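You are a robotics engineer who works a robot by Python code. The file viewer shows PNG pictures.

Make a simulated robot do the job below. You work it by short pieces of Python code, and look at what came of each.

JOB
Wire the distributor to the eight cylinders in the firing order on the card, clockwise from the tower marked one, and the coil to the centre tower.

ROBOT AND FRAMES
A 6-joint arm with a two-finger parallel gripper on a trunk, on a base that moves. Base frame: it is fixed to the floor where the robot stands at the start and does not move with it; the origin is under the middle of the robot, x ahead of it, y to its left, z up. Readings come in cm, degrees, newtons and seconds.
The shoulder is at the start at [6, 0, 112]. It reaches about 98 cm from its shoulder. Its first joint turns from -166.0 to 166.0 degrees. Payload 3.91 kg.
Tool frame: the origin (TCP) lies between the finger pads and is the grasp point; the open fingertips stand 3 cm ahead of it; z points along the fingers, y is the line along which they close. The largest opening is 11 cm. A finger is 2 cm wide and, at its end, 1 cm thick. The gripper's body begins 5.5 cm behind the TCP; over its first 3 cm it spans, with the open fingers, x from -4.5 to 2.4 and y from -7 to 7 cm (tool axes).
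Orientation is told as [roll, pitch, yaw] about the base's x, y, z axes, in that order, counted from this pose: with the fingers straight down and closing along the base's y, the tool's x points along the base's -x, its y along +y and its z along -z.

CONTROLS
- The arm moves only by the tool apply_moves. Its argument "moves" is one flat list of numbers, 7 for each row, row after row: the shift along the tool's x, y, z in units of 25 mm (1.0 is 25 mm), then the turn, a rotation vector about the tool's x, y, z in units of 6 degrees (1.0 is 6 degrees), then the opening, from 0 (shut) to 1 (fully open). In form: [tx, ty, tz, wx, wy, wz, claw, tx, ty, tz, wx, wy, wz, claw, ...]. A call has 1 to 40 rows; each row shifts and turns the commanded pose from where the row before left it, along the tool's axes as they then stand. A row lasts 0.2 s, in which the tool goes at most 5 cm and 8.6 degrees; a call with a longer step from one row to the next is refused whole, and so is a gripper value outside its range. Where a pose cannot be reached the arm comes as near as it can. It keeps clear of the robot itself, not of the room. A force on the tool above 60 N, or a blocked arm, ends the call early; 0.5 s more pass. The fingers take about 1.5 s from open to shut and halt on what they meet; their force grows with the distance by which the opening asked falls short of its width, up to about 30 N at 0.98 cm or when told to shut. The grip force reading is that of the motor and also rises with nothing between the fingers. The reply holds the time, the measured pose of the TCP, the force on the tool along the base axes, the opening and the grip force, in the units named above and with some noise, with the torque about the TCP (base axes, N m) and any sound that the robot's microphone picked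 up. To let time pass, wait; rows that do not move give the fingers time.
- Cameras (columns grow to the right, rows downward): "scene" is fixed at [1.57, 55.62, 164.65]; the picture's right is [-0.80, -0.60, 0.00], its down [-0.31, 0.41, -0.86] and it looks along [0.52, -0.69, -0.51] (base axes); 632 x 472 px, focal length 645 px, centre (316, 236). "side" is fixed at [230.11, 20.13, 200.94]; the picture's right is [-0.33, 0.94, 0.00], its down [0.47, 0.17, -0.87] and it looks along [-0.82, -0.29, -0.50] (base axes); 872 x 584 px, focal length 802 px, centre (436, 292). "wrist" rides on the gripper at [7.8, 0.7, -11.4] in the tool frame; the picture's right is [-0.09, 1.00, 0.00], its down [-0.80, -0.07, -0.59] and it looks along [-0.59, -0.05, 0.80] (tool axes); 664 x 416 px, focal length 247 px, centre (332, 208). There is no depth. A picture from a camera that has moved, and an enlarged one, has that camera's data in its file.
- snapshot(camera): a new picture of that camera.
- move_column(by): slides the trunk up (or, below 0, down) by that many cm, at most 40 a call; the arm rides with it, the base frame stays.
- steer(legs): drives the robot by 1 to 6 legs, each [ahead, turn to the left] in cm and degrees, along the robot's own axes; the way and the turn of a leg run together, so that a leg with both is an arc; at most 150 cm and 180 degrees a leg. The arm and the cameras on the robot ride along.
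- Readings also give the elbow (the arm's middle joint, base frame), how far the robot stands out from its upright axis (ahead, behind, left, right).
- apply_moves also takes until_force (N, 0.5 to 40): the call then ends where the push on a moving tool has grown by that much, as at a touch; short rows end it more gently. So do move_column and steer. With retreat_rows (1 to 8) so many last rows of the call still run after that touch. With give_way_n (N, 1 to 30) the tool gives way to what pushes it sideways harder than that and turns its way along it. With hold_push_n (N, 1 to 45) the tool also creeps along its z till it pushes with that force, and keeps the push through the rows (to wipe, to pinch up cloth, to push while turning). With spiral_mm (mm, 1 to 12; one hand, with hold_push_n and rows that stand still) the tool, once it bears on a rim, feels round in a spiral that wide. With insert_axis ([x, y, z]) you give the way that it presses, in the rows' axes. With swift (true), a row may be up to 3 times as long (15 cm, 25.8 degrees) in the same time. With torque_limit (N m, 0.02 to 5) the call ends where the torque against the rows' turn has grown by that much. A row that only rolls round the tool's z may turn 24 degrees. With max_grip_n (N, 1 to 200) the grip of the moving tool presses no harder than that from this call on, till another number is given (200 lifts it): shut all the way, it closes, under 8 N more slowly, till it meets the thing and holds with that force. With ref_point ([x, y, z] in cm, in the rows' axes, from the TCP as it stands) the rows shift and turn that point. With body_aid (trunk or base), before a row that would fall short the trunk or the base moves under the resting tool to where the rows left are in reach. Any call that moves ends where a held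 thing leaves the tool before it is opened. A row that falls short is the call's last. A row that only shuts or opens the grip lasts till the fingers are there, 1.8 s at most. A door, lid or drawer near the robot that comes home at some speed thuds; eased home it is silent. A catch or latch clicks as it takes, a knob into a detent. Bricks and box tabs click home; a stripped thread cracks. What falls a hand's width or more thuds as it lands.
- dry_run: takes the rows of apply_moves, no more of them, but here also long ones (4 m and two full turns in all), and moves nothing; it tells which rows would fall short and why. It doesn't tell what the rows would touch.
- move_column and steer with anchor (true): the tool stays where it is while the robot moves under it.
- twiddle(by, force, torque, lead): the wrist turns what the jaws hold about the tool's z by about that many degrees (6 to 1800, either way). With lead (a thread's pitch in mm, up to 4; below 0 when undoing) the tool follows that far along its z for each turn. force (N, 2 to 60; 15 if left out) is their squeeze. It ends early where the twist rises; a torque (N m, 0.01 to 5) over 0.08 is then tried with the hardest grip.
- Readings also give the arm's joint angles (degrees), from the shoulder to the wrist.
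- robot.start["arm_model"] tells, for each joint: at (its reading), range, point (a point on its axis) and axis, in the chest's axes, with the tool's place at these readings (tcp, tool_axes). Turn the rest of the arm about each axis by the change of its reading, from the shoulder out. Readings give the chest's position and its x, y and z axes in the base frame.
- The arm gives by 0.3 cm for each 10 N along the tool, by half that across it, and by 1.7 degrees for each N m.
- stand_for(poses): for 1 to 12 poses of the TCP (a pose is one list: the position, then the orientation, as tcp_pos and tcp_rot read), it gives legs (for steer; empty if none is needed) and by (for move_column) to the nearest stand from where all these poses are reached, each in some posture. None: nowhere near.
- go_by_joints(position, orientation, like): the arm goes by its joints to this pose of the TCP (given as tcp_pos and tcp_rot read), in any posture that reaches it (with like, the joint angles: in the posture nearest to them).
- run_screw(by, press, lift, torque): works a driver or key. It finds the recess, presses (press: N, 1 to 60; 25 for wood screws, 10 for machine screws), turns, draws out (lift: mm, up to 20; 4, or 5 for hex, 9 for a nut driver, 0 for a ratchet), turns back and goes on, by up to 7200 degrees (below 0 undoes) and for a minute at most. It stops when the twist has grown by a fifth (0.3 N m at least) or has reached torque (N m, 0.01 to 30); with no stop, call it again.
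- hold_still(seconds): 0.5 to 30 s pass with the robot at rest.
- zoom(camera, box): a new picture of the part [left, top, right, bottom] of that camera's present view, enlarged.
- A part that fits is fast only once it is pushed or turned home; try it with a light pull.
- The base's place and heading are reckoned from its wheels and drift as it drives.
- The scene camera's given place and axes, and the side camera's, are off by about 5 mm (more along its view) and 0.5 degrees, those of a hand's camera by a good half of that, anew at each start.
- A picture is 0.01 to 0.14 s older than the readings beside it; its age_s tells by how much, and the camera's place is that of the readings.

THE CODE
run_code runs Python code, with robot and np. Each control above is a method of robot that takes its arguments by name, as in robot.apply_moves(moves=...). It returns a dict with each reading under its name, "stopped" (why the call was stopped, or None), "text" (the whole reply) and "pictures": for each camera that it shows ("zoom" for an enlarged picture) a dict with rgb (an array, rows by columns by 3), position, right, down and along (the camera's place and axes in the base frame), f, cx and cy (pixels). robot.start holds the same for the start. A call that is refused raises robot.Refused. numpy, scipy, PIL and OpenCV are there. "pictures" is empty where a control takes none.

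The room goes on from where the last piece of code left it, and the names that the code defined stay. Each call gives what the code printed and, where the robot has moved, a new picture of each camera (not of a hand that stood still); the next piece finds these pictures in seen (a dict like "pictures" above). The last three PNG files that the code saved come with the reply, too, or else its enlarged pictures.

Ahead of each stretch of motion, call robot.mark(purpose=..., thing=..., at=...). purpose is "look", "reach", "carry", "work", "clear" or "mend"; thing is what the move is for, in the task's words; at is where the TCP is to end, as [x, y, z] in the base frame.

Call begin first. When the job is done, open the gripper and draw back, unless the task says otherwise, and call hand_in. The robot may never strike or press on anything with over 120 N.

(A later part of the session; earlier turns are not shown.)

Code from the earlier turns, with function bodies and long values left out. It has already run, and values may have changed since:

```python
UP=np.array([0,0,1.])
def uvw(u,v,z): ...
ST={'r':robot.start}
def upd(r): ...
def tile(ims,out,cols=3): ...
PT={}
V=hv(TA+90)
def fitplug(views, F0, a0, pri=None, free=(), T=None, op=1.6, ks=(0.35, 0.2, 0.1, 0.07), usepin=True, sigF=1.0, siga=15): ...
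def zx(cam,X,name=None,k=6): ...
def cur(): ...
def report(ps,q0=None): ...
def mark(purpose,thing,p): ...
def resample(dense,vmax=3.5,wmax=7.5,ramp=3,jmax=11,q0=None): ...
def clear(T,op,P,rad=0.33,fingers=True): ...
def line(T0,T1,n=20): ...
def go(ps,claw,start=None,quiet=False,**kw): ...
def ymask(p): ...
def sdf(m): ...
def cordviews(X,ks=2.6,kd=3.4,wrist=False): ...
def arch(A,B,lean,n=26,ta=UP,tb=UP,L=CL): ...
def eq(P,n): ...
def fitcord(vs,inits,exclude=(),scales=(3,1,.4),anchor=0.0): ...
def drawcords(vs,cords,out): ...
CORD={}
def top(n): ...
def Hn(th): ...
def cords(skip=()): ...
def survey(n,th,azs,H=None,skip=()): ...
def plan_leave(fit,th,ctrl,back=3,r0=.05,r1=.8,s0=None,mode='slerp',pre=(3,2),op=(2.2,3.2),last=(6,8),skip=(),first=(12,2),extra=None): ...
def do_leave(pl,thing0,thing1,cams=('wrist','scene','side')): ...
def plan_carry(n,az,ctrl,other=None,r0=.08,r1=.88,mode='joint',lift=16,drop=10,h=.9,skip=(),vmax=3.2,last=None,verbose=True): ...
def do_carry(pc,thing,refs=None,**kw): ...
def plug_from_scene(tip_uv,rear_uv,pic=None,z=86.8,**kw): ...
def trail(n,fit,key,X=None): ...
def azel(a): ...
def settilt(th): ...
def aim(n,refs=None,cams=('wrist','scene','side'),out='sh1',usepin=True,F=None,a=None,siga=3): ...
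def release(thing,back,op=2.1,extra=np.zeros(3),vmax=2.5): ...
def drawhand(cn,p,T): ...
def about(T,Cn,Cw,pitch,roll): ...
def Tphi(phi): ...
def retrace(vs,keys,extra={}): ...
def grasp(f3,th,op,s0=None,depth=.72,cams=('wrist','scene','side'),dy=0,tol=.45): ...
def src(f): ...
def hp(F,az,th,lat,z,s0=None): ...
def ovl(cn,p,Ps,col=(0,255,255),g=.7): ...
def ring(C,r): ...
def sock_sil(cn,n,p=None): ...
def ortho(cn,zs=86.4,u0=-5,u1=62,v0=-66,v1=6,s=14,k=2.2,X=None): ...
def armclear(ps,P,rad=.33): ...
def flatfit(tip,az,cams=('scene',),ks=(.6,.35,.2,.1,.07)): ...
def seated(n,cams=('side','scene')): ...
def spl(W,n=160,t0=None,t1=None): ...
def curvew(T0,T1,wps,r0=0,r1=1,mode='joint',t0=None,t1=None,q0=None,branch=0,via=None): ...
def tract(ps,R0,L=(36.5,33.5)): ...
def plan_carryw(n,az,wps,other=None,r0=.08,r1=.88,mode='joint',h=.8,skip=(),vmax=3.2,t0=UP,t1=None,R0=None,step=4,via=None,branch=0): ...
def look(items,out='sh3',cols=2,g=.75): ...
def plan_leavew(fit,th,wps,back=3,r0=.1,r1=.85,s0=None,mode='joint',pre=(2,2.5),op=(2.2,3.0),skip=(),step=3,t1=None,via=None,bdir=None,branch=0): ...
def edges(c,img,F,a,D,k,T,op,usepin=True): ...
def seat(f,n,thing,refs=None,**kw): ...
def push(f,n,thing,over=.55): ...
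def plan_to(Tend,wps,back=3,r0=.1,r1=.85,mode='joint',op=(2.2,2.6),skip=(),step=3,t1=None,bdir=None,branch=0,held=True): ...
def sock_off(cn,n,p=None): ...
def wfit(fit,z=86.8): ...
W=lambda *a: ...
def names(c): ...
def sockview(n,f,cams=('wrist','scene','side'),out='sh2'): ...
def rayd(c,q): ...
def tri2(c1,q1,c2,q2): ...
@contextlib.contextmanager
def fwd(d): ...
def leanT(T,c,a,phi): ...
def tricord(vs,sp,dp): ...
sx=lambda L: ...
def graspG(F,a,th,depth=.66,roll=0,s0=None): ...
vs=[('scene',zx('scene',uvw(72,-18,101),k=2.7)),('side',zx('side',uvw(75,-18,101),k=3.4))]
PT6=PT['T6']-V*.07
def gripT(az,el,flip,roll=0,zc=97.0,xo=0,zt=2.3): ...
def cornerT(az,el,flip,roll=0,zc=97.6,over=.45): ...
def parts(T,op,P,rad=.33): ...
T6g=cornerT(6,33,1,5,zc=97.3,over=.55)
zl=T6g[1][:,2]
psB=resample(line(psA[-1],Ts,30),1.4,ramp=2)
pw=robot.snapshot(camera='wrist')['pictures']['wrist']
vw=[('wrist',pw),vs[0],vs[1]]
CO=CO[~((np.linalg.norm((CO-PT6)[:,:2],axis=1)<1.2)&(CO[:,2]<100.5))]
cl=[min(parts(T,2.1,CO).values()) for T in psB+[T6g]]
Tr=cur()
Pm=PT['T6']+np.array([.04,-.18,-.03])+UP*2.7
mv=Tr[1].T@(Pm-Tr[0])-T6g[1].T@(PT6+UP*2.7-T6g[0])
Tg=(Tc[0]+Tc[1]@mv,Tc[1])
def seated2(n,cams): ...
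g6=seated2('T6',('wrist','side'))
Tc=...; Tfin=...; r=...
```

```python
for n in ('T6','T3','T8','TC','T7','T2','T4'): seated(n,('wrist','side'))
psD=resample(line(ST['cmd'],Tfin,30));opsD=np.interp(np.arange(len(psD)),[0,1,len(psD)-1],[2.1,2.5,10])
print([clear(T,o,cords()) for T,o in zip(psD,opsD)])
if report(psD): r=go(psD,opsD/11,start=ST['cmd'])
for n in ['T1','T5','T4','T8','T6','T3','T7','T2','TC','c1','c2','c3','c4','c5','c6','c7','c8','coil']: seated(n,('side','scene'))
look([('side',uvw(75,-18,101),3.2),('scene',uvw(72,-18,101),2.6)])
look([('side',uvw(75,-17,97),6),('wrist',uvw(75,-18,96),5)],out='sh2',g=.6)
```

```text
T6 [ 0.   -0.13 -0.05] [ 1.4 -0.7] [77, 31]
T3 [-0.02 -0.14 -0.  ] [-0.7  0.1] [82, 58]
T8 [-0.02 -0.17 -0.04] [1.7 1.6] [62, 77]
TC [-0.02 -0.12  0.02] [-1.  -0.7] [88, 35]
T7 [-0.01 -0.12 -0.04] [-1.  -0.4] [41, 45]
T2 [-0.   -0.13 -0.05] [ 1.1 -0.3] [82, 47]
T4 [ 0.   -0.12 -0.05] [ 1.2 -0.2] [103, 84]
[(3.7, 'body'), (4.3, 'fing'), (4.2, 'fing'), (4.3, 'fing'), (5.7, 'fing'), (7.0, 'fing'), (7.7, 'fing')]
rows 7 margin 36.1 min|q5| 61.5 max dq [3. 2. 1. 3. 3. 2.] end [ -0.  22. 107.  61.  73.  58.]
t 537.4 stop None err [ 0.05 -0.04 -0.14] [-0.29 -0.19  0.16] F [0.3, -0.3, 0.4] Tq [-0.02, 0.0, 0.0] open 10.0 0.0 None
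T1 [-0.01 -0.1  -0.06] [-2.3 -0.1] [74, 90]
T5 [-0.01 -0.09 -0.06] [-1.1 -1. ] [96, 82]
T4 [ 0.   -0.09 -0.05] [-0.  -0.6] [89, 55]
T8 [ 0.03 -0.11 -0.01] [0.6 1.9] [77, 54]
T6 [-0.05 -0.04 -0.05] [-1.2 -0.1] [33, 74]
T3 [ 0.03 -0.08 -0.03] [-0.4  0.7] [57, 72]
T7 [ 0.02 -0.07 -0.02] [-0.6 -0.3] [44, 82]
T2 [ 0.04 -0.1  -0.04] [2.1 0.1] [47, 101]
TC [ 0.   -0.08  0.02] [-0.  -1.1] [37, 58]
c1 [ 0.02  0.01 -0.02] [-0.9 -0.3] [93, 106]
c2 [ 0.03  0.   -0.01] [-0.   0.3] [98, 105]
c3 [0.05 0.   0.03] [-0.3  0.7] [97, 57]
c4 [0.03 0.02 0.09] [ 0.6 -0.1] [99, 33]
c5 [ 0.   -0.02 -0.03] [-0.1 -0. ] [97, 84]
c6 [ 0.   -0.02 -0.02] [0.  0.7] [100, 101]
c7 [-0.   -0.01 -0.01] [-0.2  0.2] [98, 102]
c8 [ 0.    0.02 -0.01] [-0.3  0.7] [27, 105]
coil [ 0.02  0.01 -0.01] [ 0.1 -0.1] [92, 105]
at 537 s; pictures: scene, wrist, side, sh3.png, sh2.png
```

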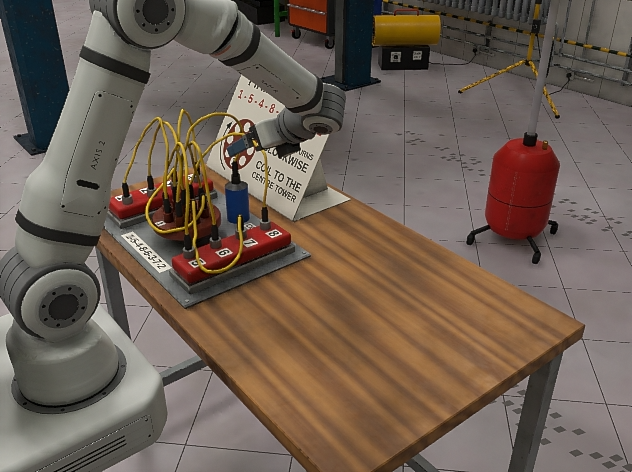

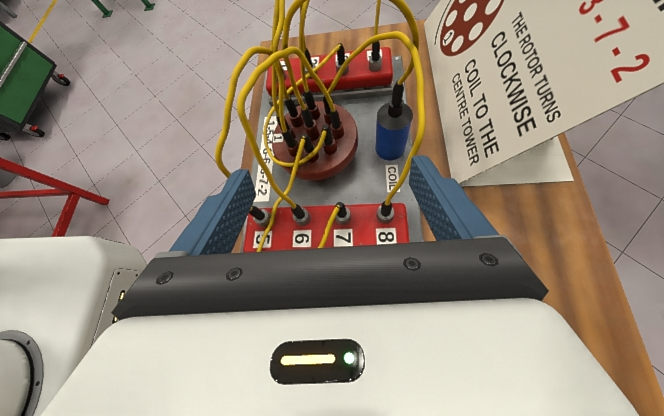

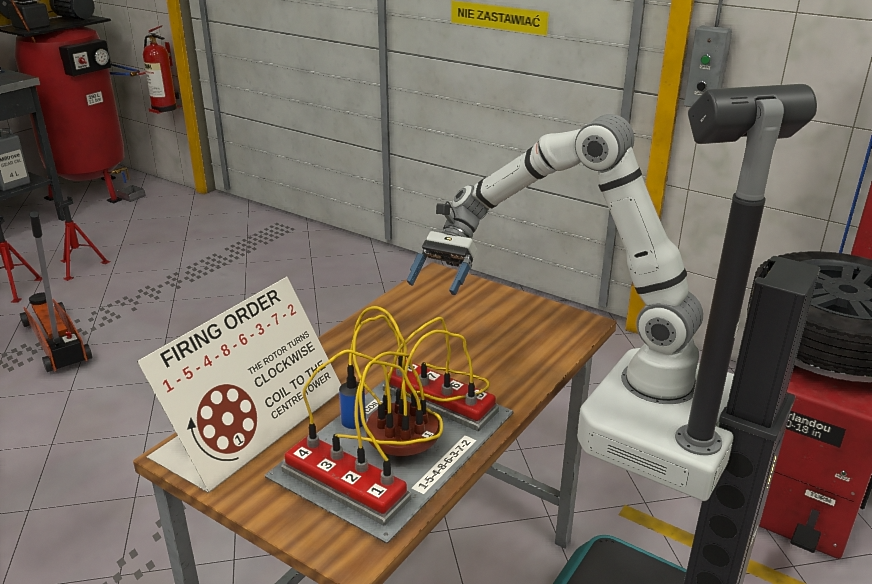

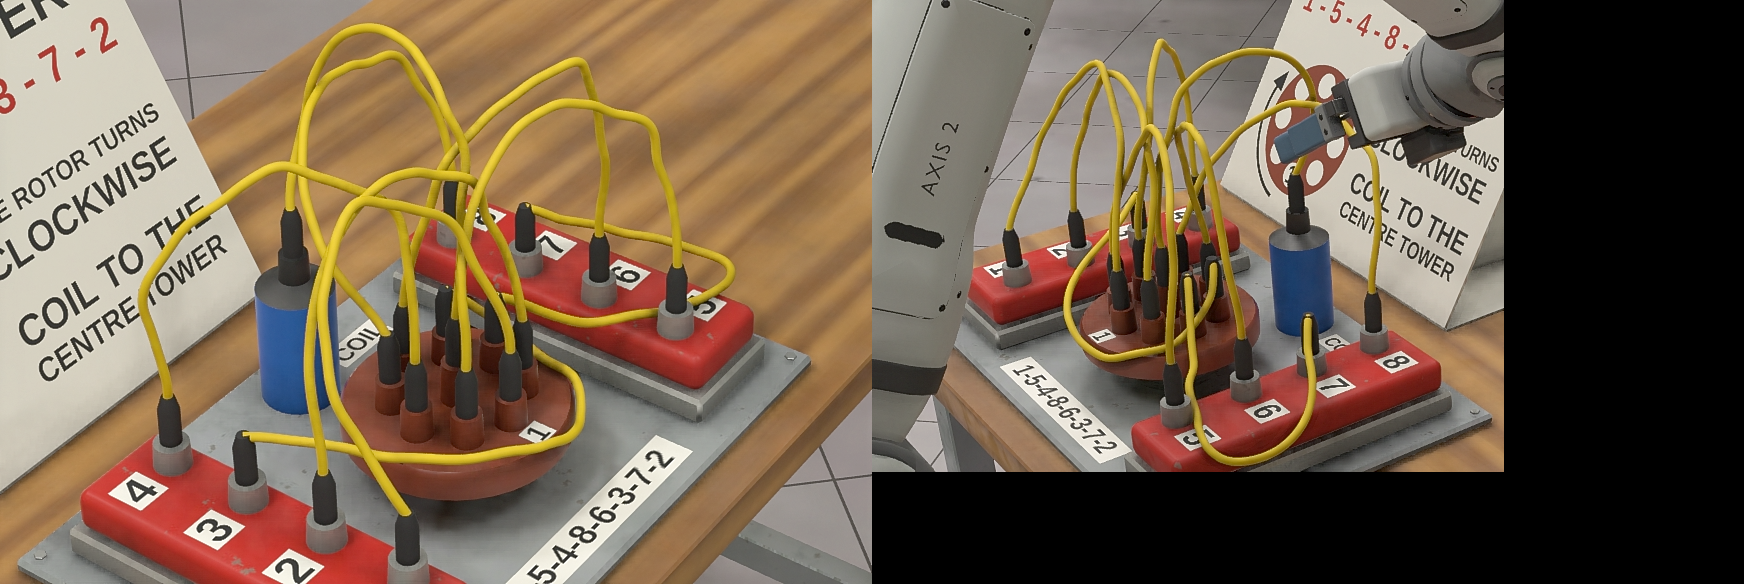

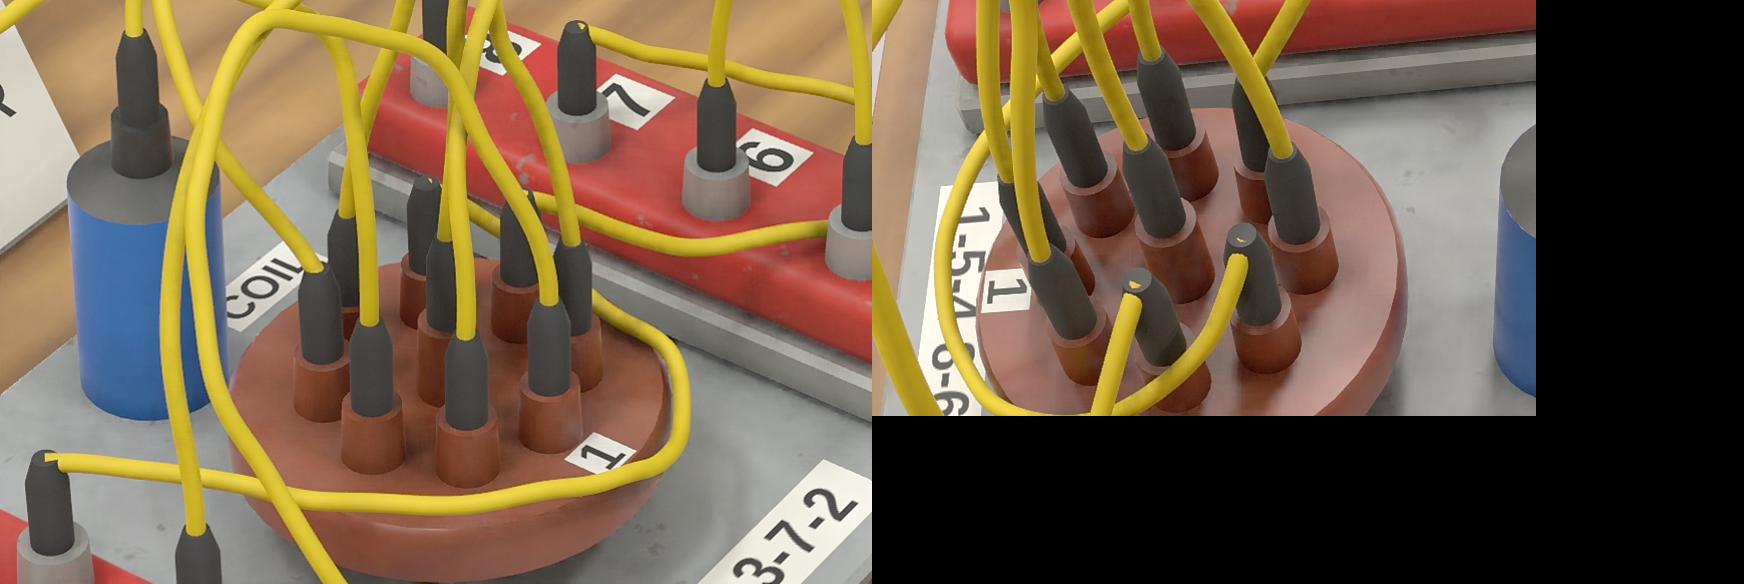

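Request:
hand_in()

```text
Handed in.
```

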